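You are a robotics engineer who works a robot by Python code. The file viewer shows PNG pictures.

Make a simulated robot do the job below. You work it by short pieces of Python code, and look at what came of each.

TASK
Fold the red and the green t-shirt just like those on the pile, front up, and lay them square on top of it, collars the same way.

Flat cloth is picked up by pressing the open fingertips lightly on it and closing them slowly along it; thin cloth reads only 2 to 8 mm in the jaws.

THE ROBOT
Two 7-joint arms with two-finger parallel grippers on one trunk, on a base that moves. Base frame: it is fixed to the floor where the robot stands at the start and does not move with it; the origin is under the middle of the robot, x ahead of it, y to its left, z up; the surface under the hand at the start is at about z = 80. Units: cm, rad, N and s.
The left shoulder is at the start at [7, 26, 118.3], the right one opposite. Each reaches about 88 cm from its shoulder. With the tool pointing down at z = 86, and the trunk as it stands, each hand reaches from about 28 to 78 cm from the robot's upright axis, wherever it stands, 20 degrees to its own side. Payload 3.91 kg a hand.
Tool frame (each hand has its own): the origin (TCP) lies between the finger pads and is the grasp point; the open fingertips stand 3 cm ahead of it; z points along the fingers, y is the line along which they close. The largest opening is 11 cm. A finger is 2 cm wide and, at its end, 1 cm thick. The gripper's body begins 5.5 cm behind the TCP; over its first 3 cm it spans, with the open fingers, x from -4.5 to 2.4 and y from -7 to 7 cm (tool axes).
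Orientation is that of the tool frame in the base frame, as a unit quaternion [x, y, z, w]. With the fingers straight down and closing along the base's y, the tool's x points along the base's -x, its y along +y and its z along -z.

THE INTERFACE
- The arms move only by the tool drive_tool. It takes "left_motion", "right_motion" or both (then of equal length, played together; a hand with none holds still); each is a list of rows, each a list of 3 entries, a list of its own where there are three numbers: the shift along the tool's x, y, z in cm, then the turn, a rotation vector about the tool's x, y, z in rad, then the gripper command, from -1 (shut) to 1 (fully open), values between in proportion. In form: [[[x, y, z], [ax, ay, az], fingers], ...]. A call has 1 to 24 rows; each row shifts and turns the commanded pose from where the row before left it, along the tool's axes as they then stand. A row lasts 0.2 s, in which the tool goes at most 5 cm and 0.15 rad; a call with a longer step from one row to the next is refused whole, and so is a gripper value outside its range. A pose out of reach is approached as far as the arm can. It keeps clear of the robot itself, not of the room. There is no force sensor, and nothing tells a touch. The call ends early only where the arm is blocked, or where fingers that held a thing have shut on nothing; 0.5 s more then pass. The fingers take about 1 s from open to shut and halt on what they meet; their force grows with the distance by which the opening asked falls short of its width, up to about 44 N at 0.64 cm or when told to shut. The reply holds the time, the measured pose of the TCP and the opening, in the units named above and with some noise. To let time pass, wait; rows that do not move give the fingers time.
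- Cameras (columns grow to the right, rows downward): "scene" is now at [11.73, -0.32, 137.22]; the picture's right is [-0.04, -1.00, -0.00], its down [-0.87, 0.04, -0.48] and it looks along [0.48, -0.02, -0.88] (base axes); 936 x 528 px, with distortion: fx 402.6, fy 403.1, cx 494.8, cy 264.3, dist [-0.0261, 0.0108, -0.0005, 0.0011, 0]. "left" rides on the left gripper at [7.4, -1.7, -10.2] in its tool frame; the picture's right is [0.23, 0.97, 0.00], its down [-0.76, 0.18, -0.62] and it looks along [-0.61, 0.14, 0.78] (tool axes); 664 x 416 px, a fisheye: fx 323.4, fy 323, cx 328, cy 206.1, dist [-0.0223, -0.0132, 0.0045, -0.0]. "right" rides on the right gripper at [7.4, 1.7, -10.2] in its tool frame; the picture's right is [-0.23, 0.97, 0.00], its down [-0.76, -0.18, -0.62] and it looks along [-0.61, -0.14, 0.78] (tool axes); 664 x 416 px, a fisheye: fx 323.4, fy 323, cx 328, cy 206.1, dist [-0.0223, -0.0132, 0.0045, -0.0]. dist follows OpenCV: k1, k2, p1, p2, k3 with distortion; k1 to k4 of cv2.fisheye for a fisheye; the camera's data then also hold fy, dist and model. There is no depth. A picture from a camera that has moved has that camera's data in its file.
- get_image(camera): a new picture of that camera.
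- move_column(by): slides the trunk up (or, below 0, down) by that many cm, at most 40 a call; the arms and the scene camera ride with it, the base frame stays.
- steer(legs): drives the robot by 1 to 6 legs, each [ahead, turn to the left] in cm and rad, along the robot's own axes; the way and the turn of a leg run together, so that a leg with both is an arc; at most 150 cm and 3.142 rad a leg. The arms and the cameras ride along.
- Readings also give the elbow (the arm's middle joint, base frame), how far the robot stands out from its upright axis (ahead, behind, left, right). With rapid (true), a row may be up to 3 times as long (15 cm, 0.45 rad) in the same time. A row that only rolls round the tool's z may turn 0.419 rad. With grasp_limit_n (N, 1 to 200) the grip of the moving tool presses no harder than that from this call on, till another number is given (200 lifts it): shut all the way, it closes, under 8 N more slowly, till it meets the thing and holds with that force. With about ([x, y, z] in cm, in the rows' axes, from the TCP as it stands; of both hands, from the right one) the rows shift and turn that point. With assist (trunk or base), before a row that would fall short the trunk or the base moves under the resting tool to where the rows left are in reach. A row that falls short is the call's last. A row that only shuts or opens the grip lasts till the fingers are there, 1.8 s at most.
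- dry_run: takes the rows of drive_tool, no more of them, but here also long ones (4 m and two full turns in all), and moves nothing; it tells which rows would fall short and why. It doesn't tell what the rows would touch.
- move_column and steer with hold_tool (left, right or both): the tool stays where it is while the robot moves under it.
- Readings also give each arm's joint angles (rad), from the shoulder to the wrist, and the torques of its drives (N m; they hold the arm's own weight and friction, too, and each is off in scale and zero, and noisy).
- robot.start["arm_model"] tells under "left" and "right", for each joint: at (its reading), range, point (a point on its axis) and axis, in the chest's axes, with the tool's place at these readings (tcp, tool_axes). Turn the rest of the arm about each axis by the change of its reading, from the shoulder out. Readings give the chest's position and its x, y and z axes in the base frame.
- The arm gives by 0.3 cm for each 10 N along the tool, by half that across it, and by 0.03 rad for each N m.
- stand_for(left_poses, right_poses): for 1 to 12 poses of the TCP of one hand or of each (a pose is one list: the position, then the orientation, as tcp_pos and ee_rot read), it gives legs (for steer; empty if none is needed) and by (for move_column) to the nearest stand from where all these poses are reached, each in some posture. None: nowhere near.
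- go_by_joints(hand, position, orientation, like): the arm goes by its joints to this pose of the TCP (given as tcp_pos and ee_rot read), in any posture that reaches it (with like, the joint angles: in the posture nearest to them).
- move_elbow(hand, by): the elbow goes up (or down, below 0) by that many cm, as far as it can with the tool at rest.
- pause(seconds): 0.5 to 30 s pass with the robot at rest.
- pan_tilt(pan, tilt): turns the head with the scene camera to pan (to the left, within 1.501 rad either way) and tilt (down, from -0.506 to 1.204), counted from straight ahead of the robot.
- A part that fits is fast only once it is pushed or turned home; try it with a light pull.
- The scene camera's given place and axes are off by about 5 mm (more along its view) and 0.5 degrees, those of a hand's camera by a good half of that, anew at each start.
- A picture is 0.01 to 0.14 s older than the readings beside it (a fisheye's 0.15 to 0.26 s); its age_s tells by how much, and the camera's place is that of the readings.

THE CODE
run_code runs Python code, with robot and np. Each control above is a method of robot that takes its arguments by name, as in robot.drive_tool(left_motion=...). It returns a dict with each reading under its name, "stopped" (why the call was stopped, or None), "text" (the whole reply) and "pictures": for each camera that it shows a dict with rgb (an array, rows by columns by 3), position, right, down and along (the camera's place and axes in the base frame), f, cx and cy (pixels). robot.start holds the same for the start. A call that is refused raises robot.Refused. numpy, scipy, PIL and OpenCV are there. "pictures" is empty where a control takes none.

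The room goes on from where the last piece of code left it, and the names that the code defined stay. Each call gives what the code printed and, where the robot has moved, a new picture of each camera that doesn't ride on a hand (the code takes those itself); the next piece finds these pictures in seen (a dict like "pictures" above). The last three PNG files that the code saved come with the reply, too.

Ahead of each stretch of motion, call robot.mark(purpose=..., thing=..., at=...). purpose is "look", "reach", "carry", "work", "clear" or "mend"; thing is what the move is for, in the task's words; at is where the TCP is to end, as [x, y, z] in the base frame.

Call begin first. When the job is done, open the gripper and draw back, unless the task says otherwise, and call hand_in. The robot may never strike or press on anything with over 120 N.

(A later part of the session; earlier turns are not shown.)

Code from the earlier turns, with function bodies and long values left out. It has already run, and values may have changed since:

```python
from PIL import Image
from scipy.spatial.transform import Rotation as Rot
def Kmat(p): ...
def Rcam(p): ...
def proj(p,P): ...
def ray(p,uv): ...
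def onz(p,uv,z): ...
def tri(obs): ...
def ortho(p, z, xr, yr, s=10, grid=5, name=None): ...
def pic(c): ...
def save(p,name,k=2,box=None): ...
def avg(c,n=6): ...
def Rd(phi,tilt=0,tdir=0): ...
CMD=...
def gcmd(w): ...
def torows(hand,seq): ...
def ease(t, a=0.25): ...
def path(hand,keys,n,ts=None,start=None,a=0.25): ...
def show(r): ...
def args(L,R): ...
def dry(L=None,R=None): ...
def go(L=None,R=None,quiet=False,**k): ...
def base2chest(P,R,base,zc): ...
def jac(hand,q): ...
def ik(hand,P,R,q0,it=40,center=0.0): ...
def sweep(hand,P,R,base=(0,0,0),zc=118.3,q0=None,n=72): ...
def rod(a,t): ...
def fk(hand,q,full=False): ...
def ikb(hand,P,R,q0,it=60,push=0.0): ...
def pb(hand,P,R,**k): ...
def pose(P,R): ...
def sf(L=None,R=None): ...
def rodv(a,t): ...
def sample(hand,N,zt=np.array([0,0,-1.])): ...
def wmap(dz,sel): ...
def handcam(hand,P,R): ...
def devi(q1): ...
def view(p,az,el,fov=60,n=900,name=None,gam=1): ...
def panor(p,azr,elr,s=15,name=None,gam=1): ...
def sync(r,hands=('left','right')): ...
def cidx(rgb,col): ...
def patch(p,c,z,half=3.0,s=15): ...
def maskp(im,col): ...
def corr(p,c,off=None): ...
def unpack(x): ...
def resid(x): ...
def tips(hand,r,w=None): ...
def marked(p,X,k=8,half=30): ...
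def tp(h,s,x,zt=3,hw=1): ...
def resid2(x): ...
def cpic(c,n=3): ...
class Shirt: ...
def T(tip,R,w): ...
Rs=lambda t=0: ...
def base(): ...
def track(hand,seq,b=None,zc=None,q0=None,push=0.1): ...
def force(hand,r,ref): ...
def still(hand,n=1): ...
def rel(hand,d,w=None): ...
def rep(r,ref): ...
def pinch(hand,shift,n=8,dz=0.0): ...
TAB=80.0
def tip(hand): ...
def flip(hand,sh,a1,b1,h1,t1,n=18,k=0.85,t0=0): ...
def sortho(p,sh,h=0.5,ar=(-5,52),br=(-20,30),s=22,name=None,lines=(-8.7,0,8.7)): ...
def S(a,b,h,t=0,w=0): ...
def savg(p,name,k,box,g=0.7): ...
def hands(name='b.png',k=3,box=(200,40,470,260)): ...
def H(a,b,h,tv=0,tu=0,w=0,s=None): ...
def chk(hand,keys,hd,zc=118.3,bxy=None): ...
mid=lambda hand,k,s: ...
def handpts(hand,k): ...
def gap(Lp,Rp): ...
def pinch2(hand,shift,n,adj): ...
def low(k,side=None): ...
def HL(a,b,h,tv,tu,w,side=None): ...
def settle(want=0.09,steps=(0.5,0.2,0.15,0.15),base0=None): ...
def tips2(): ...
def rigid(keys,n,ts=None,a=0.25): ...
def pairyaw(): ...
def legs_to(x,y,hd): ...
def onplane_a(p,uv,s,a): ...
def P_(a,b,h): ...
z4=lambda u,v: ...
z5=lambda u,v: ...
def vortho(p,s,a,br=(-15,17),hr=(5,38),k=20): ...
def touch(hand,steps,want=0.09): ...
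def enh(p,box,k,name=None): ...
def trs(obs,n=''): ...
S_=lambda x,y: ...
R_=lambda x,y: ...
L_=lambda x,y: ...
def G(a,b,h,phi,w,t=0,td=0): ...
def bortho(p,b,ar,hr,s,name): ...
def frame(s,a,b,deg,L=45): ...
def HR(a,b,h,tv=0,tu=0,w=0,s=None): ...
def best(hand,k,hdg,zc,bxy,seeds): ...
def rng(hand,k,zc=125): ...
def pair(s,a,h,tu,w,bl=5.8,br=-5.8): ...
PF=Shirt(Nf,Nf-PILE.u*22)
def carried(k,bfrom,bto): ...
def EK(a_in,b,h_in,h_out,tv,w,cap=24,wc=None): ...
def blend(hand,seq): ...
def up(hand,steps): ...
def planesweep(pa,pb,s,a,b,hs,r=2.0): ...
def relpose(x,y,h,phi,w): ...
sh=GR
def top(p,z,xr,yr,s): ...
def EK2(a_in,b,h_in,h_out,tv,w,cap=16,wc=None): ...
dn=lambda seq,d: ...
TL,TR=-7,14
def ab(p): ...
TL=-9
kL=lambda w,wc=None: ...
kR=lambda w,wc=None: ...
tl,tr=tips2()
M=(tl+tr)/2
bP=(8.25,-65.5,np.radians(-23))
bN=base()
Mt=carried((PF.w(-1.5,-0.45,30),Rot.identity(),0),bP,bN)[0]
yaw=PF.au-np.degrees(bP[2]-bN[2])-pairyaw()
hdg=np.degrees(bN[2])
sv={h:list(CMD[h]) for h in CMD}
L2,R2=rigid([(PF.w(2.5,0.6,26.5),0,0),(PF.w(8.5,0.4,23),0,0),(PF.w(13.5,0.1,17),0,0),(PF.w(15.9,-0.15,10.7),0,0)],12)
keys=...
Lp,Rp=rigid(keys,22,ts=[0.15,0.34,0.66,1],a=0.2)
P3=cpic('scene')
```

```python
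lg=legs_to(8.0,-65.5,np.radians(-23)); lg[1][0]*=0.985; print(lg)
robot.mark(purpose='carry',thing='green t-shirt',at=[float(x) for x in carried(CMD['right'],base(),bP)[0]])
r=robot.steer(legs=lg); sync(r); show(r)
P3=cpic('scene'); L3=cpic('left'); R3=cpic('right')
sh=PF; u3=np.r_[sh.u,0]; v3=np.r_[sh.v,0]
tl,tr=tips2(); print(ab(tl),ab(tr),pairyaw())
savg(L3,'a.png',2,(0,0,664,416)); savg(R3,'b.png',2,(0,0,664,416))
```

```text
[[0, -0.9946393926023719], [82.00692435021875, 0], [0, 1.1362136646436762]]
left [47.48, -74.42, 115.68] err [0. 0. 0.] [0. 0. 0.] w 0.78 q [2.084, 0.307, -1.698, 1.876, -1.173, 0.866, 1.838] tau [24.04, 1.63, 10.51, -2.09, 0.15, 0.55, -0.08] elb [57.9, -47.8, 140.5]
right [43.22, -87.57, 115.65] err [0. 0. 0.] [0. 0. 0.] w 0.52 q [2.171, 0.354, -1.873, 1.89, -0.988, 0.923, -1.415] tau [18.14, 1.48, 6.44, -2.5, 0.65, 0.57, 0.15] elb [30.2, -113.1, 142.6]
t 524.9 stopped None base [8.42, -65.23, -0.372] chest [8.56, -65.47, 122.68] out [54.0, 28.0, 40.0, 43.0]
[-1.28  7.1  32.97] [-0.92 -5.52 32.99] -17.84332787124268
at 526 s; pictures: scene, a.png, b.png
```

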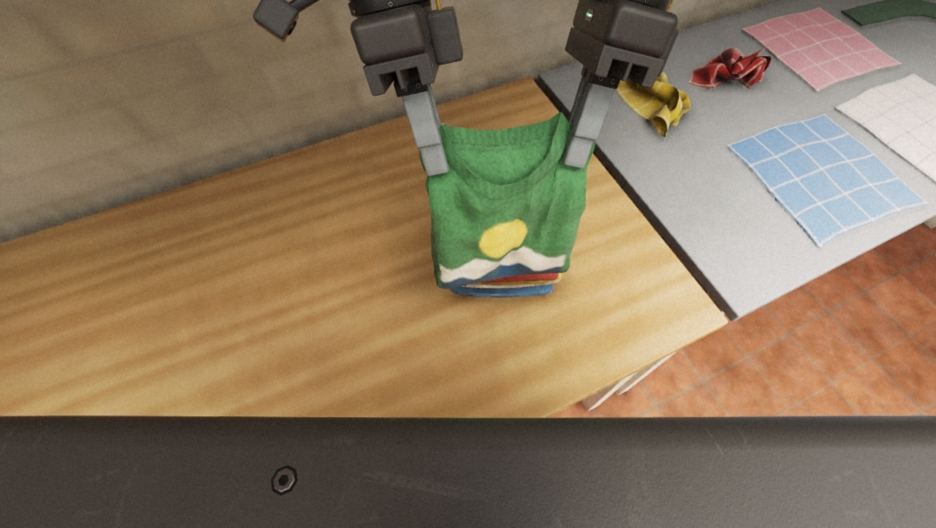

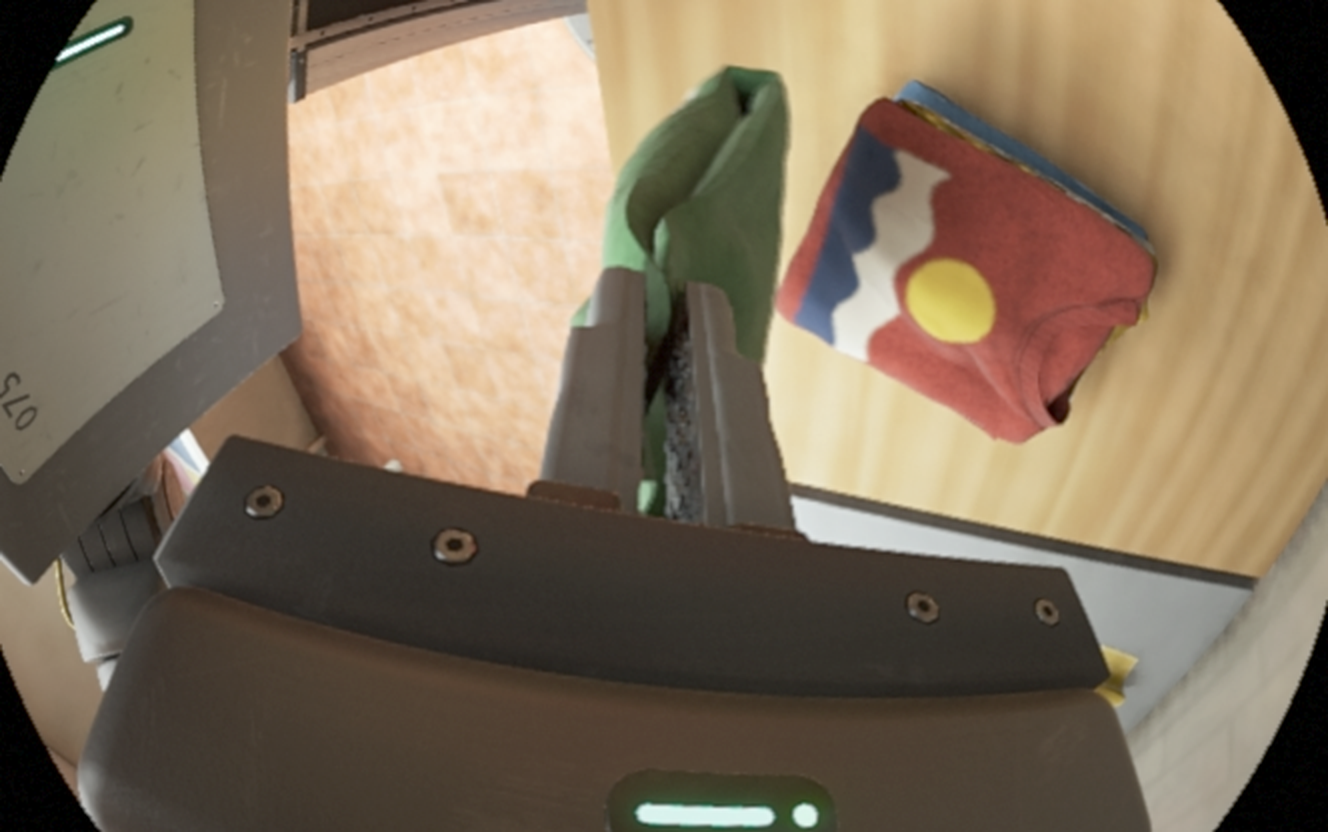

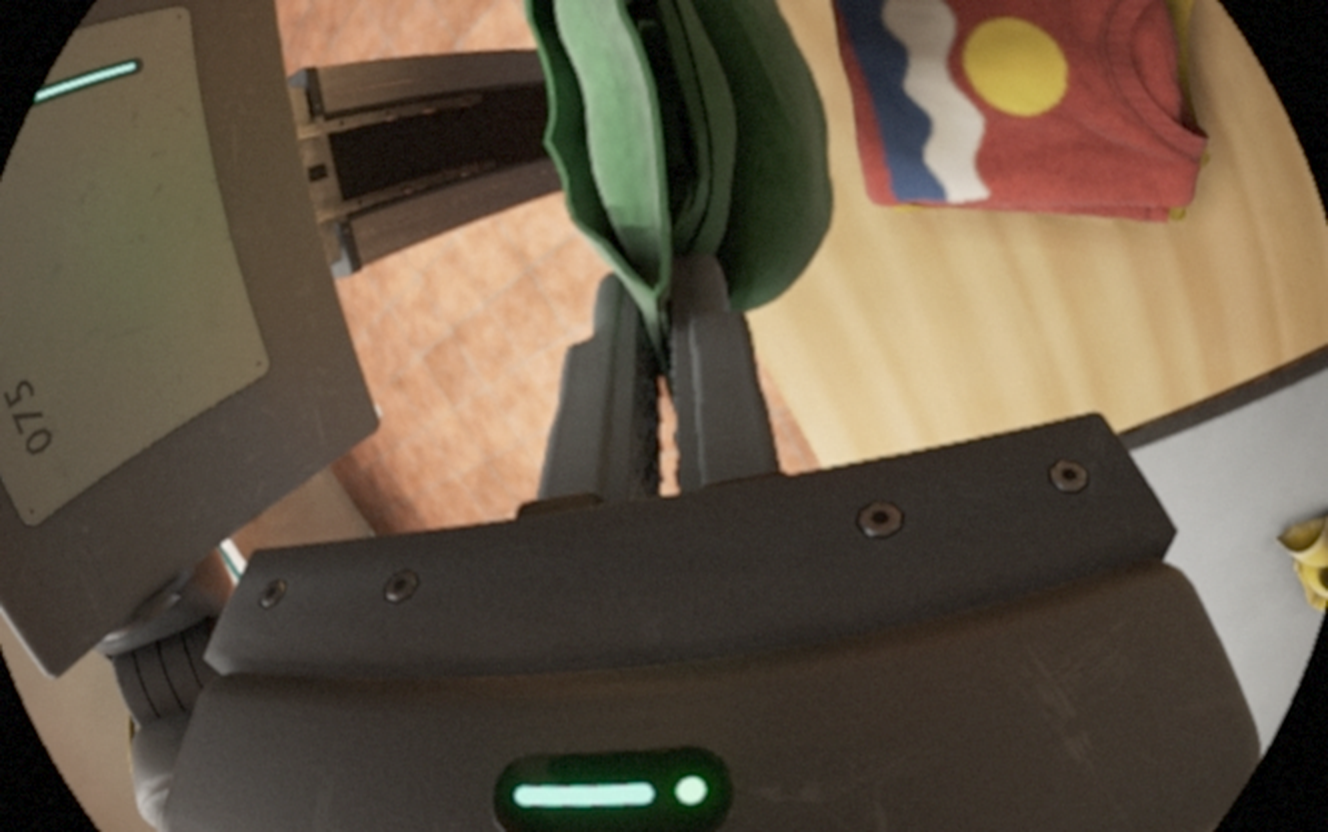

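```python
print([ab(np.array(q['position'])) for q in (P3,L3,R3)])
Image.fromarray(np.hstack([sortho(q,PF,9.0,(-6,28),(-14,14),24) for q in (L3,R3)])).save('c.png')
savg(P3,'a.png',7,(410,220,600,320)); savg(L3,'b.png',5,(280,10,600,240))
```

```text
[array([-27.84,   2.67,  61.98]), array([ 1.95, 16.38, 44.71]), array([ 6.32, -1.77, 45.91])]
at 526 s; pictures: c.png, a.png, b.png
```

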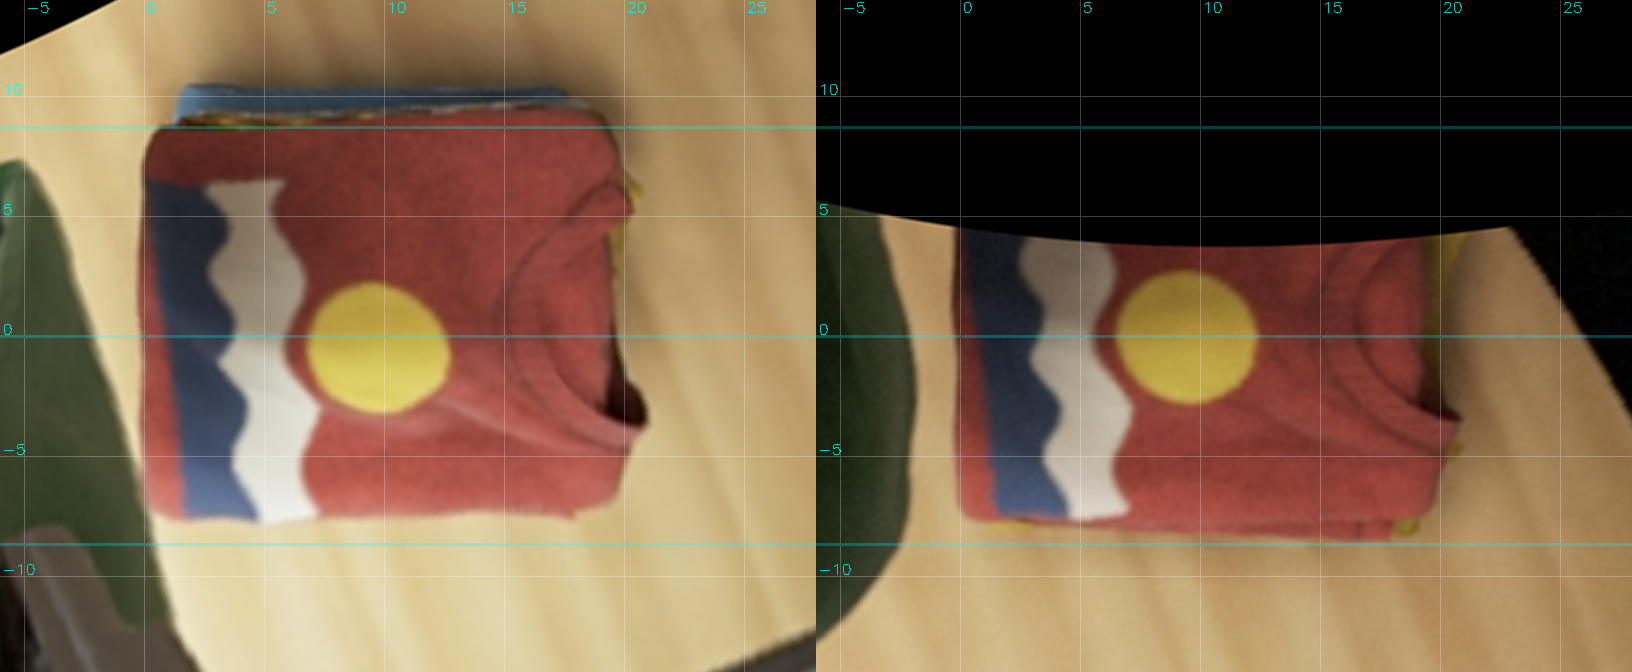

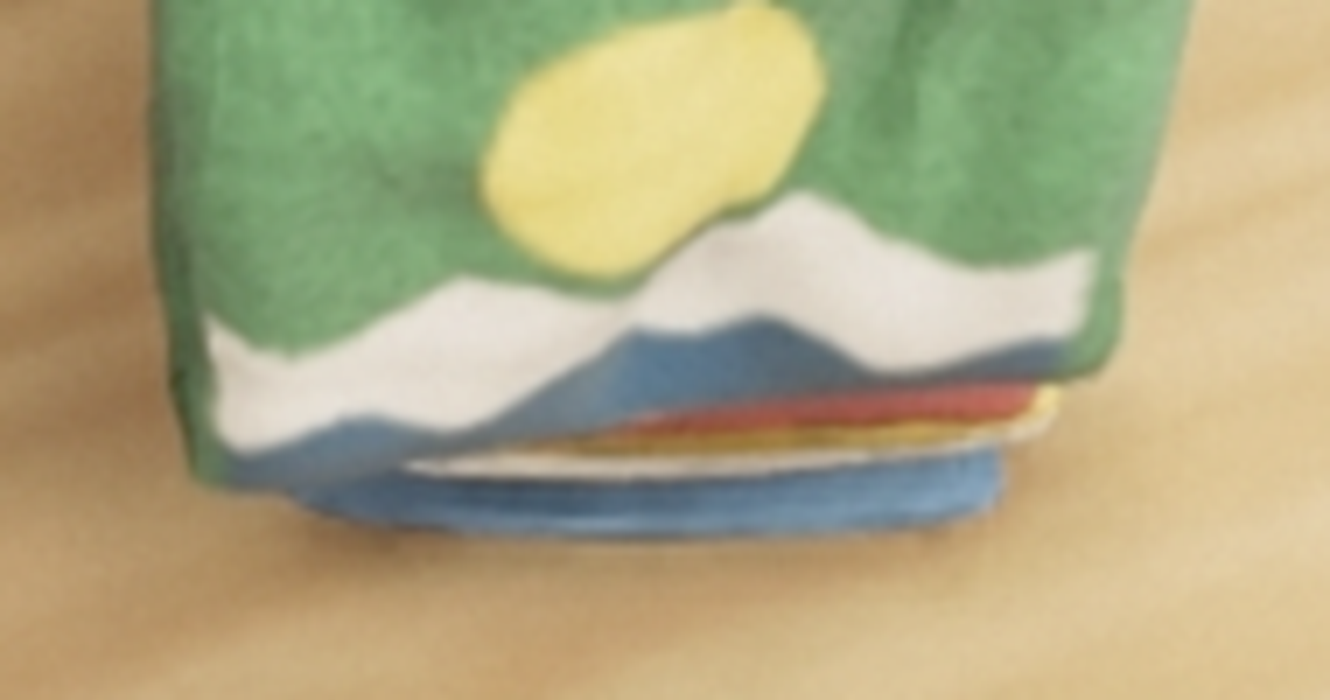

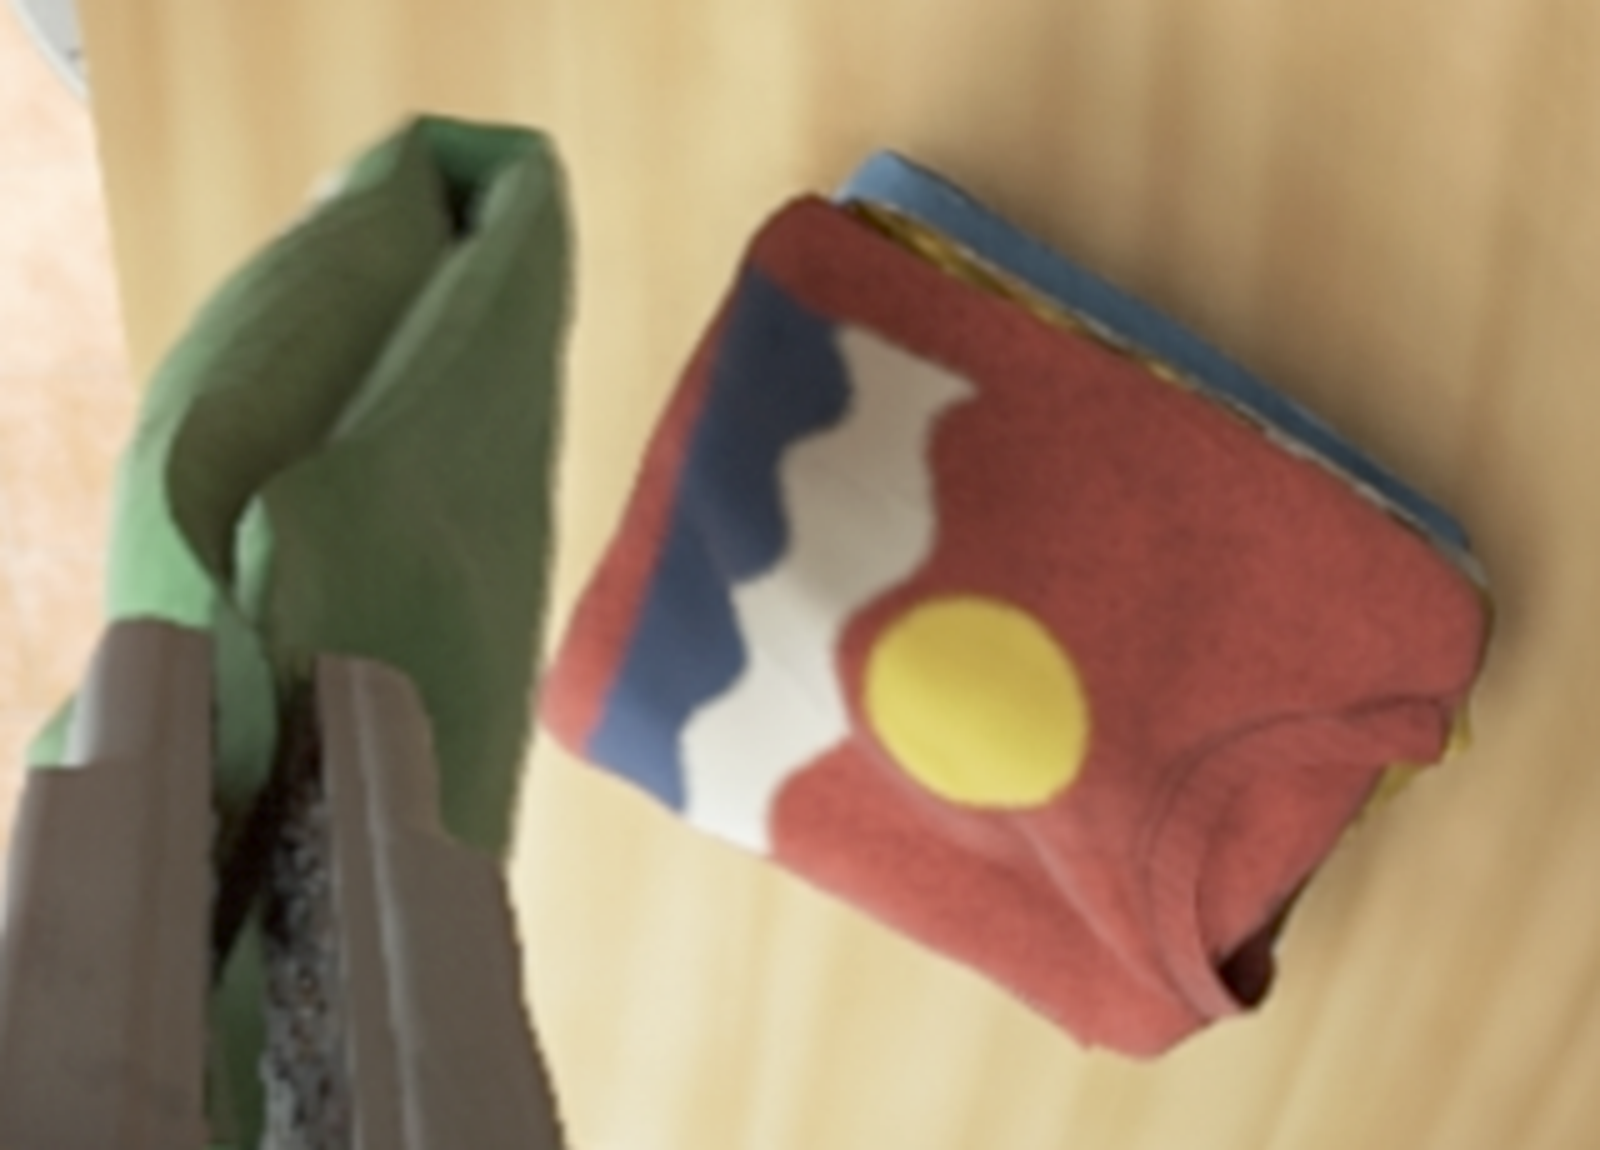

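```python
sp=lambda x,y:(410+x/7,220+y/7); lp=lambda x,y:(280+x/5,10+y/5)
trs([(P3,sp(197,480)),(L3,lp(418,116))],'left front corner')
trs([(P3,sp(208,313)),(L3,lp(325,185))],'snow left')
for h in (15,16,17,18,19): 
    print(h,[np.round(sh.ab(onz(P3,np.array([sp(*x)]),TAB+h)[0]),1) for x in ((197,485),(1110,365),(650,425))], [np.round(sh.ab(onz(L3,np.array([lp(*x)]),TAB+h)[0]),1) for x in ((418,116),(550,135))])
for a,b in ((3,0),(3,-5),(6,-5),(7,0),(10,0),(12,-1),(16,0),(18,-3)):
    print(a,b,planesweep(L3,R3,PF,a,b,np.arange(6,13,0.2)))
# right camera: packet's lower back edge
for h in (16,17,19): print(h,[np.round(sh.ab(onz(R3,np.array([x])/2,TAB+h)[0]),1) for x in ((780,0),(820,120),(830,210),(750,308))])
```

```text
left front corner [-5.8  8.9] h 17.2 [array([ 1.2, -0.7]), array([-0.2, -1.8])]
snow left [-5.3  8.4] h 22.1 [array([-0.9,  0.5]), array([0.2, 1.5])]
15 [array([-4.9,  9.4]), array([-3. , -7.8]), array([-4. ,  0.9])] [array([-6.4,  8.2]), array([-3.9,  8.8])]
16 [array([-5.4,  9.2]), array([-3.5, -7.6]), array([-4.5,  1. ])] [array([-6.1,  8.4]), array([-3.7,  9.1])]
17 [array([-5.9,  9.1]), array([-4. , -7.4]), array([-5.,  1.])] [array([-5.8,  8.7]), array([-3.5,  9.3])]
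18 [array([-6.4,  8.9]), array([-4.6, -7.1]), array([-5.5,  1.1])] [array([-5.5,  9. ]), array([-3.3,  9.6])]
19 [array([-6.9,  8.8]), array([-5.1, -6.9]), array([-6. ,  1.1])] [array([-5.2,  9.3]), array([-3.1,  9.9])]
3 0 (np.float64(12.8), np.float64(0.92))
3 -5 (np.float64(9.6), np.float64(0.94))
6 -5 (np.float64(9.2), np.float64(0.99))
7 0 (np.float64(10.0), np.float64(0.91))
10 0 (np.float64(10.2), np.float64(0.95))
12 -1 (np.float64(10.2), np.float64(0.97))
16 0 (np.float64(9.4), np.float64(0.49))
18 -3 (np.float64(9.2), np.float64(0.57))
16 [array([-1.3,  3.7]), array([-0.5, -2.3]), array([-0.7, -6.7]), array([ -5.6, -11.5])]
17 [array([-1. ,  3.5]), array([-0.3, -2.3]), array([-0.5, -6.5]), array([ -5.2, -11.2])]
19 [array([-0.5,  3.2]), array([ 0.1, -2.3]), array([-0. , -6.2]), array([ -4.4, -10.5])]
at 526 s; pictures: none, as the robot has not moved
```

```python
Lp,Rp=rigid([(PF.w(1.9,0.35,29.6),-2.2,0),(PF.w(3.4,0.25,26.5),-2.8,0),(PF.w(9.2,0.3,23.0),-2.6,0)],13,a=0.25)
dry(Lp,Rp)
robot.mark(purpose='carry',thing='green t-shirt',at=[float(x) for x in Rp[-1][0]])
r=go(Lp,Rp)
P3=cpic('scene'); L3=cpic('left'); R3=cpic('right')
savg(P3,'a.png',5,(400,110,620,320)); savg(L3,'b.png',2.4,(0,0,664,416))
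Image.fromarray(np.hstack([sortho(q,PF,10.0,(-6,24),(-14,14),20) for q in (P3,L3,R3)])).save('c.png')
```

```text
left_motion max step 1.6 0.012
right_motion max step 1.57 0.012
every row is in reach
left [57.29, -78.45, 105.78] err [-0.01  0.02  0.08] [-0.002 -0.001 -0.001] w 0.78 q [1.946, 0.129, -1.995, 1.428, -1.183, 0.86, 1.377] tau [29.25, 3.08, 9.06, -1.98, -0.13, 0.62, -0.04] elb [58.6, -55.0, 135.4]
right [52.43, -91.42, 105.67] err [-0.01 -0.    0.  ] [-0.001  0.    -0.001] w 0.52 q [1.993, 0.211, -2.103, 1.513, -0.977, 0.897, -1.71] tau [22.53, 2.0, 5.65, -1.97, 0.38, 0.67, 0.13] elb [36.0, -109.9, 136.6]
t 531.7 stopped None base [8.42, -65.23, -0.374] chest [8.6, -65.43, 122.68] out [64.0, 28.0, 36.0, 39.0]
at 532 s; pictures: scene, a.png, b.png, c.png
```

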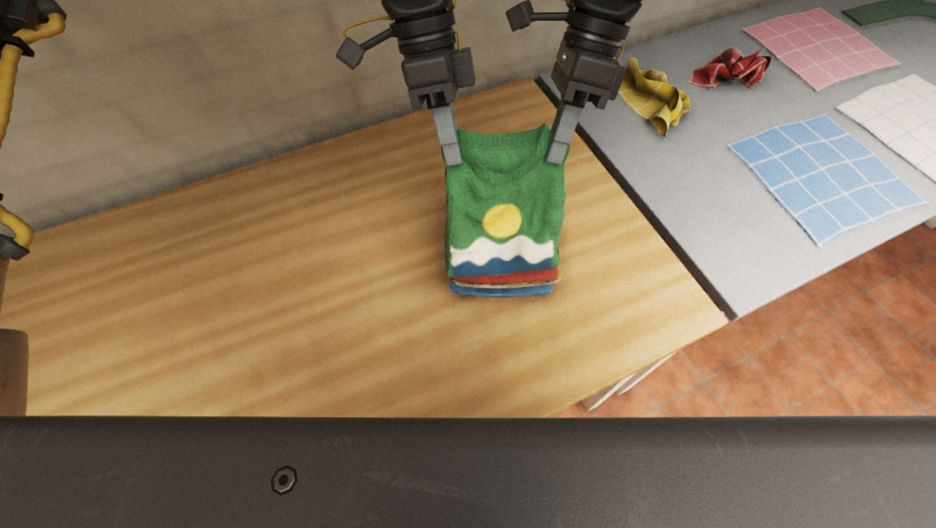

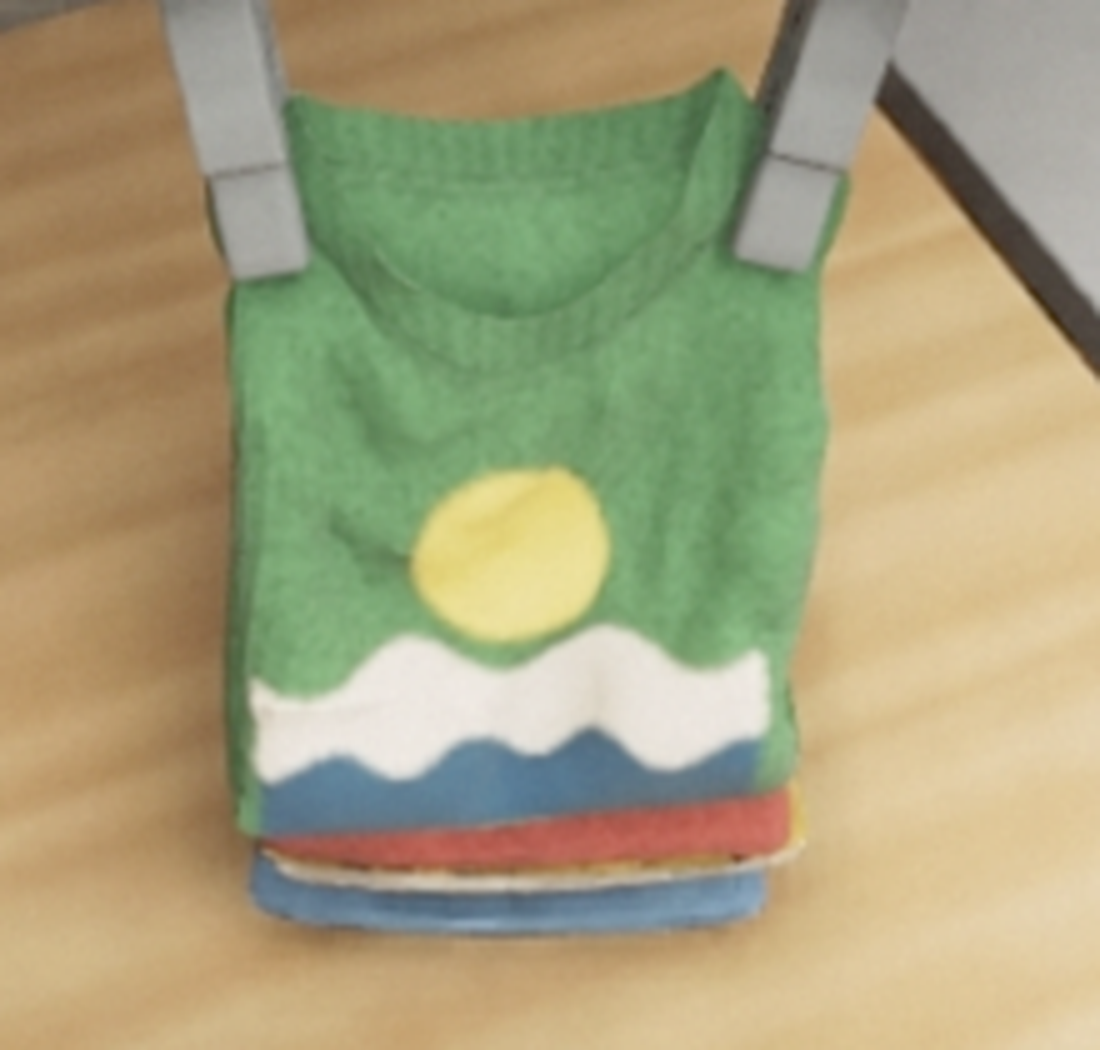

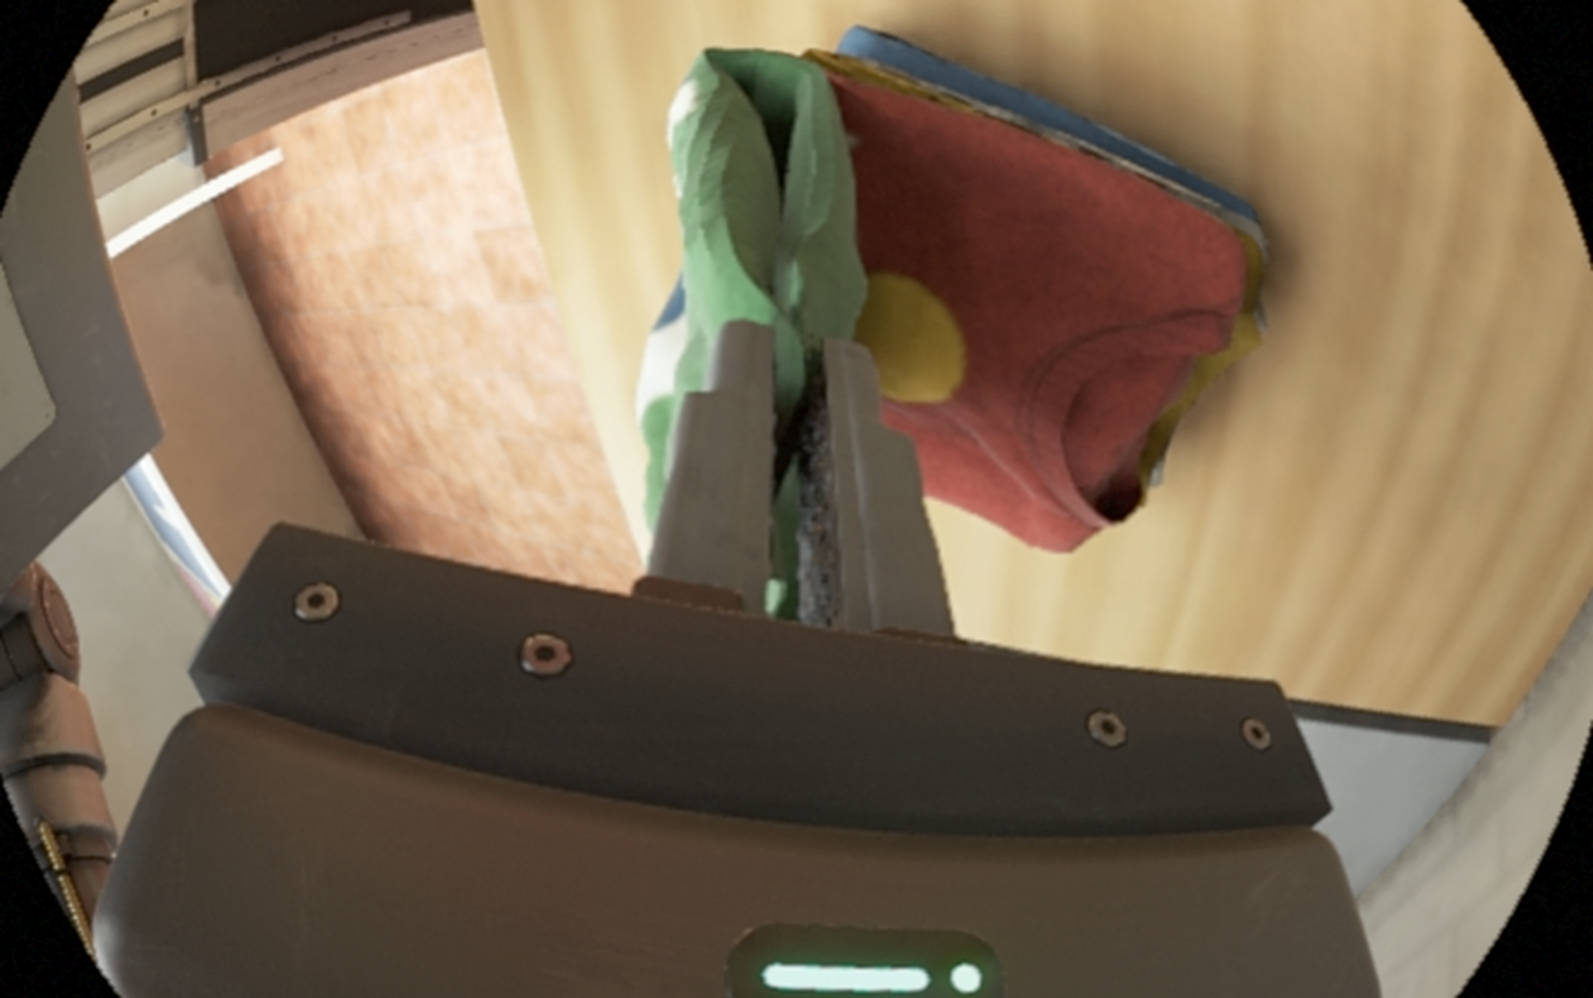

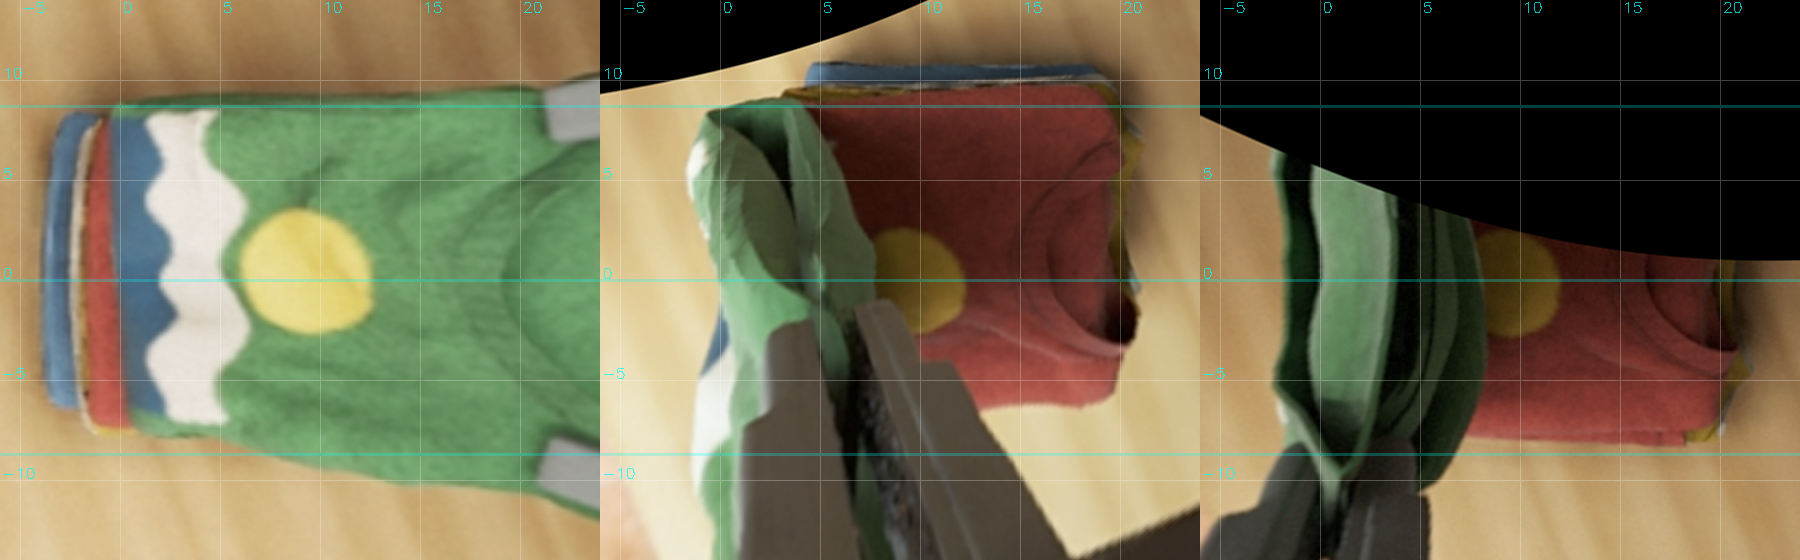

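```python
Lp,Rp=rigid([(PF.w(14.0,0.35,17.3),0.1,0),(PF.w(16.55,0.35,10.8),0.3,0)],12,a=0.25)
dry(Lp,Rp)
robot.mark(purpose='carry',thing='green t-shirt',at=[float(x) for x in Rp[-1][0]])
r=go(Lp,Rp)
P3=cpic('scene'); L3=cpic('left'); R3=cpic('right')
savg(P3,'a.png',5,(400,110,620,320)); hands('b.png',2,(60,0,520,330))
Image.fromarray(np.hstack([sortho(q,PF,11.0,(-6,26),(-14,14),20) for q in (P3,L3,R3)])).save('c.png')
print(ab(tip('left')),ab(tip('right')),[ (low(CMD[h],-1),low(CMD[h],1)) for h in CMD])
```

```text
left_motion max step 1.62 0.001
right_motion max step 1.63 0.001
every row is in reach
left [64.24, -80.79, 93.54] err [0.03 0.07 0.04] [-0.002  0.     0.001] w 0.78 q [1.716, -0.087, -2.318, 0.906, -1.073, 1.007, 1.112] tau [31.41, 1.53, 7.44, -2.1, -0.19, 0.42, -0.06] elb [57.4, -62.7, 126.0]
right [59.46, -93.83, 93.43] err [ 0.03  0.   -0.04] [ 0.001  0.001 -0.006] w 0.52 q [1.745, -0.003, -2.367, 1.018, -0.857, 1.023, -1.92] tau [25.0, 1.4, 3.61, -2.64, 0.24, 0.53, 0.18] elb [41.4, -103.9, 127.1]
t 534.4 stopped None base [8.42, -65.23, -0.374] chest [8.61, -65.41, 122.68] out [72.0, 28.0, 32.0, 33.0]
[16.62  6.67 10.79] [16.48 -5.97 10.81] [(np.float64(10.689474094248268), np.float64(10.363706119036905)), (np.float64(10.546728797487617), np.float64(10.302775159174743))]
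at 535 s; pictures: scene, a.png, b.png, c.png
```

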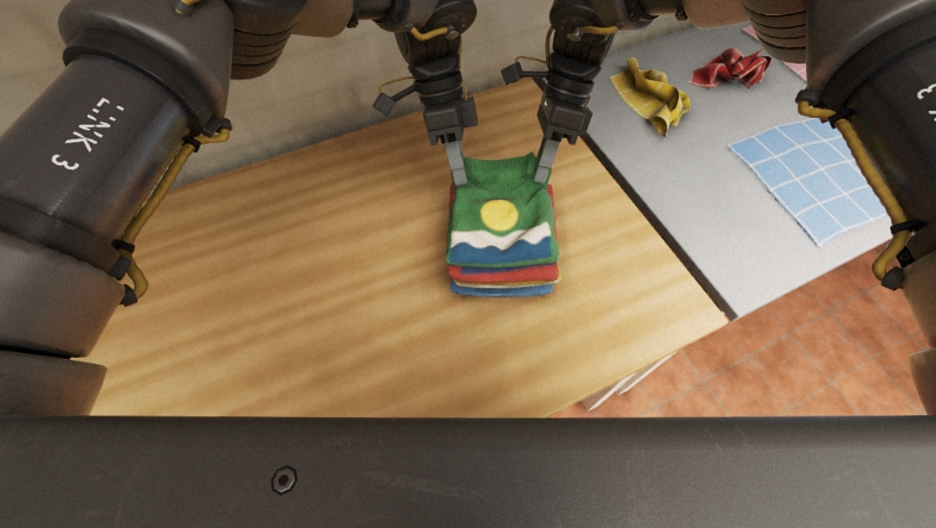

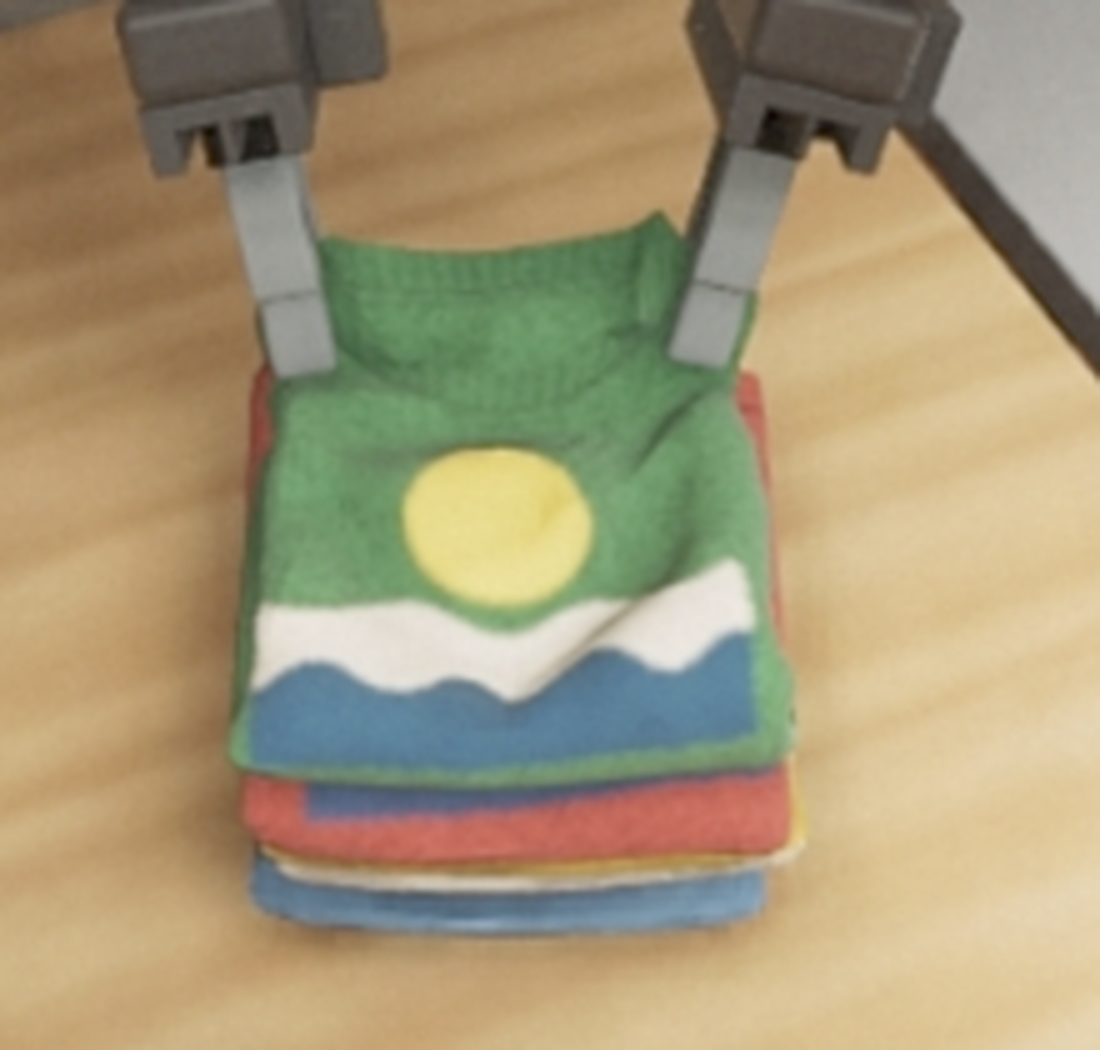

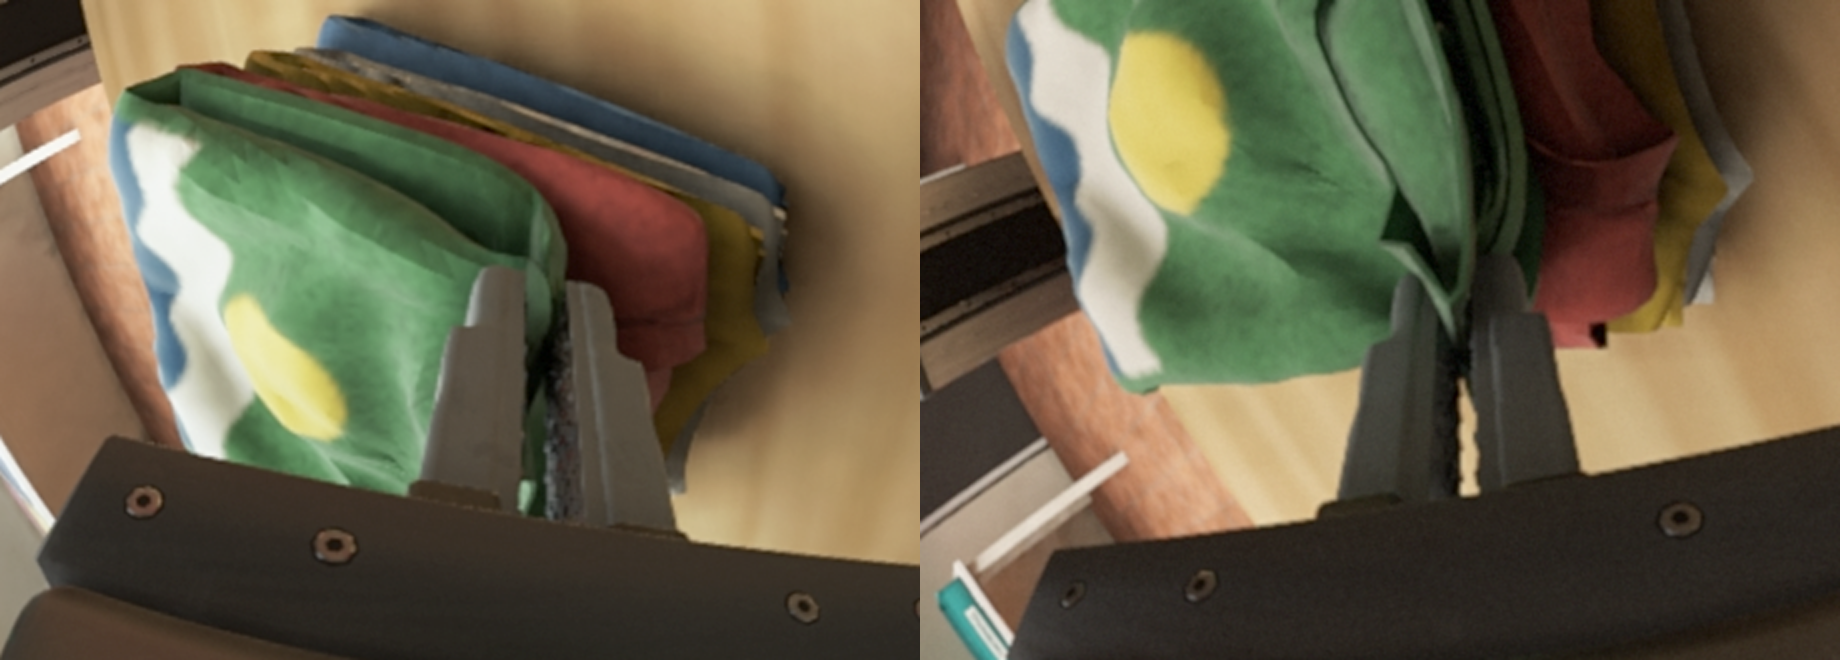

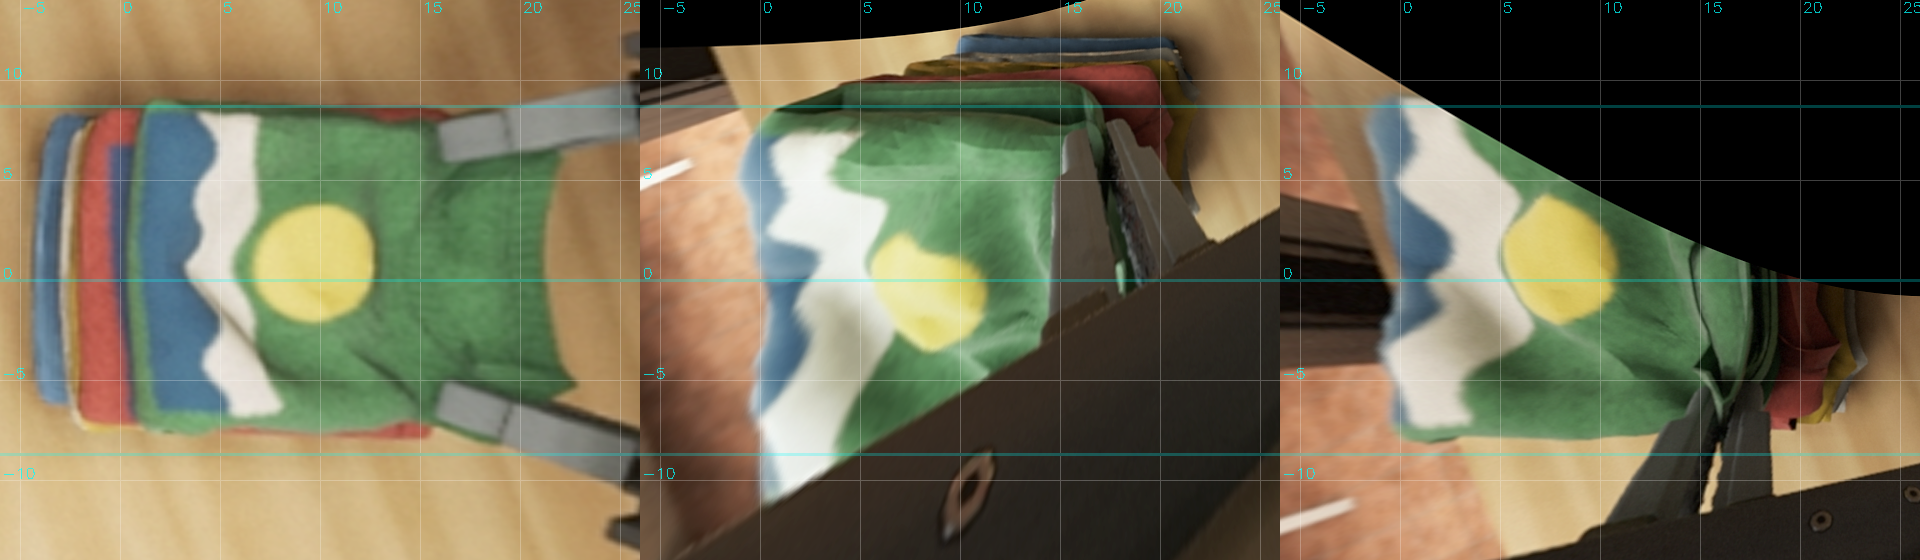

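```python
ws=np.linspace(1.2,6.6,10); f=np.linspace(0,1,10)
Lp=blend('left',[EK(16.15,6.67,10.5-0.4*s,10.0-0.5*s,TL,w) for w,s in zip(ws,f)])
Rp=blend('right',[EK(16.05,-5.97,10.45-0.35*s,10.0-0.4*s,TR,w) for w,s in zip(ws,f)])
print(gap(Lp,Rp)); dry(Lp,Rp)
robot.mark(purpose='clear',thing='green t-shirt',at=[float(x) for x in Rp[-1][0]])
r=go(Lp,Rp)
P3=cpic('scene'); L3=cpic('left'); R3=cpic('right')
savg(P3,'a.png',5,(400,110,620,320)); hands('b.png',2,(60,0,520,330))
Image.fromarray(np.hstack([sortho(q,PF,11.0,(-6,26),(-14,14),20) for q in (P3,L3,R3)])).save('c.png')
```

```text
3.8
left_motion max step 0.29 0.087
right_motion max step 0.29 0.09
every row is in reach
left [65.93, -81.35, 93.03] err [-0.03  0.11  0.1 ] [-0.     0.004 -0.003] w 6.59 q [1.756, 0.08, -2.136, 1.26, -0.953, 0.464, 1.306] tau [31.56, 2.83, 8.54, -0.64, 0.12, 0.22, -0.23] elb [59.7, -57.2, 128.0]
right [61.2, -94.44, 93.02] err [-0.01  0.01  0.  ] [-0.001  0.003 -0.003] w 6.59 q [1.792, 0.136, -2.232, 1.323, -0.773, 0.504, -1.85] tau [24.71, 0.99, 5.69, -2.18, 0.43, 0.41, 0.14] elb [39.2, -108.4, 129.1]
t 541.4 stopped None base [8.42, -65.23, -0.374] chest [8.59, -65.41, 122.7] out [66.0, 28.0, 34.0, 37.0]
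at 542 s; pictures: scene, a.png, b.png, c.png
```

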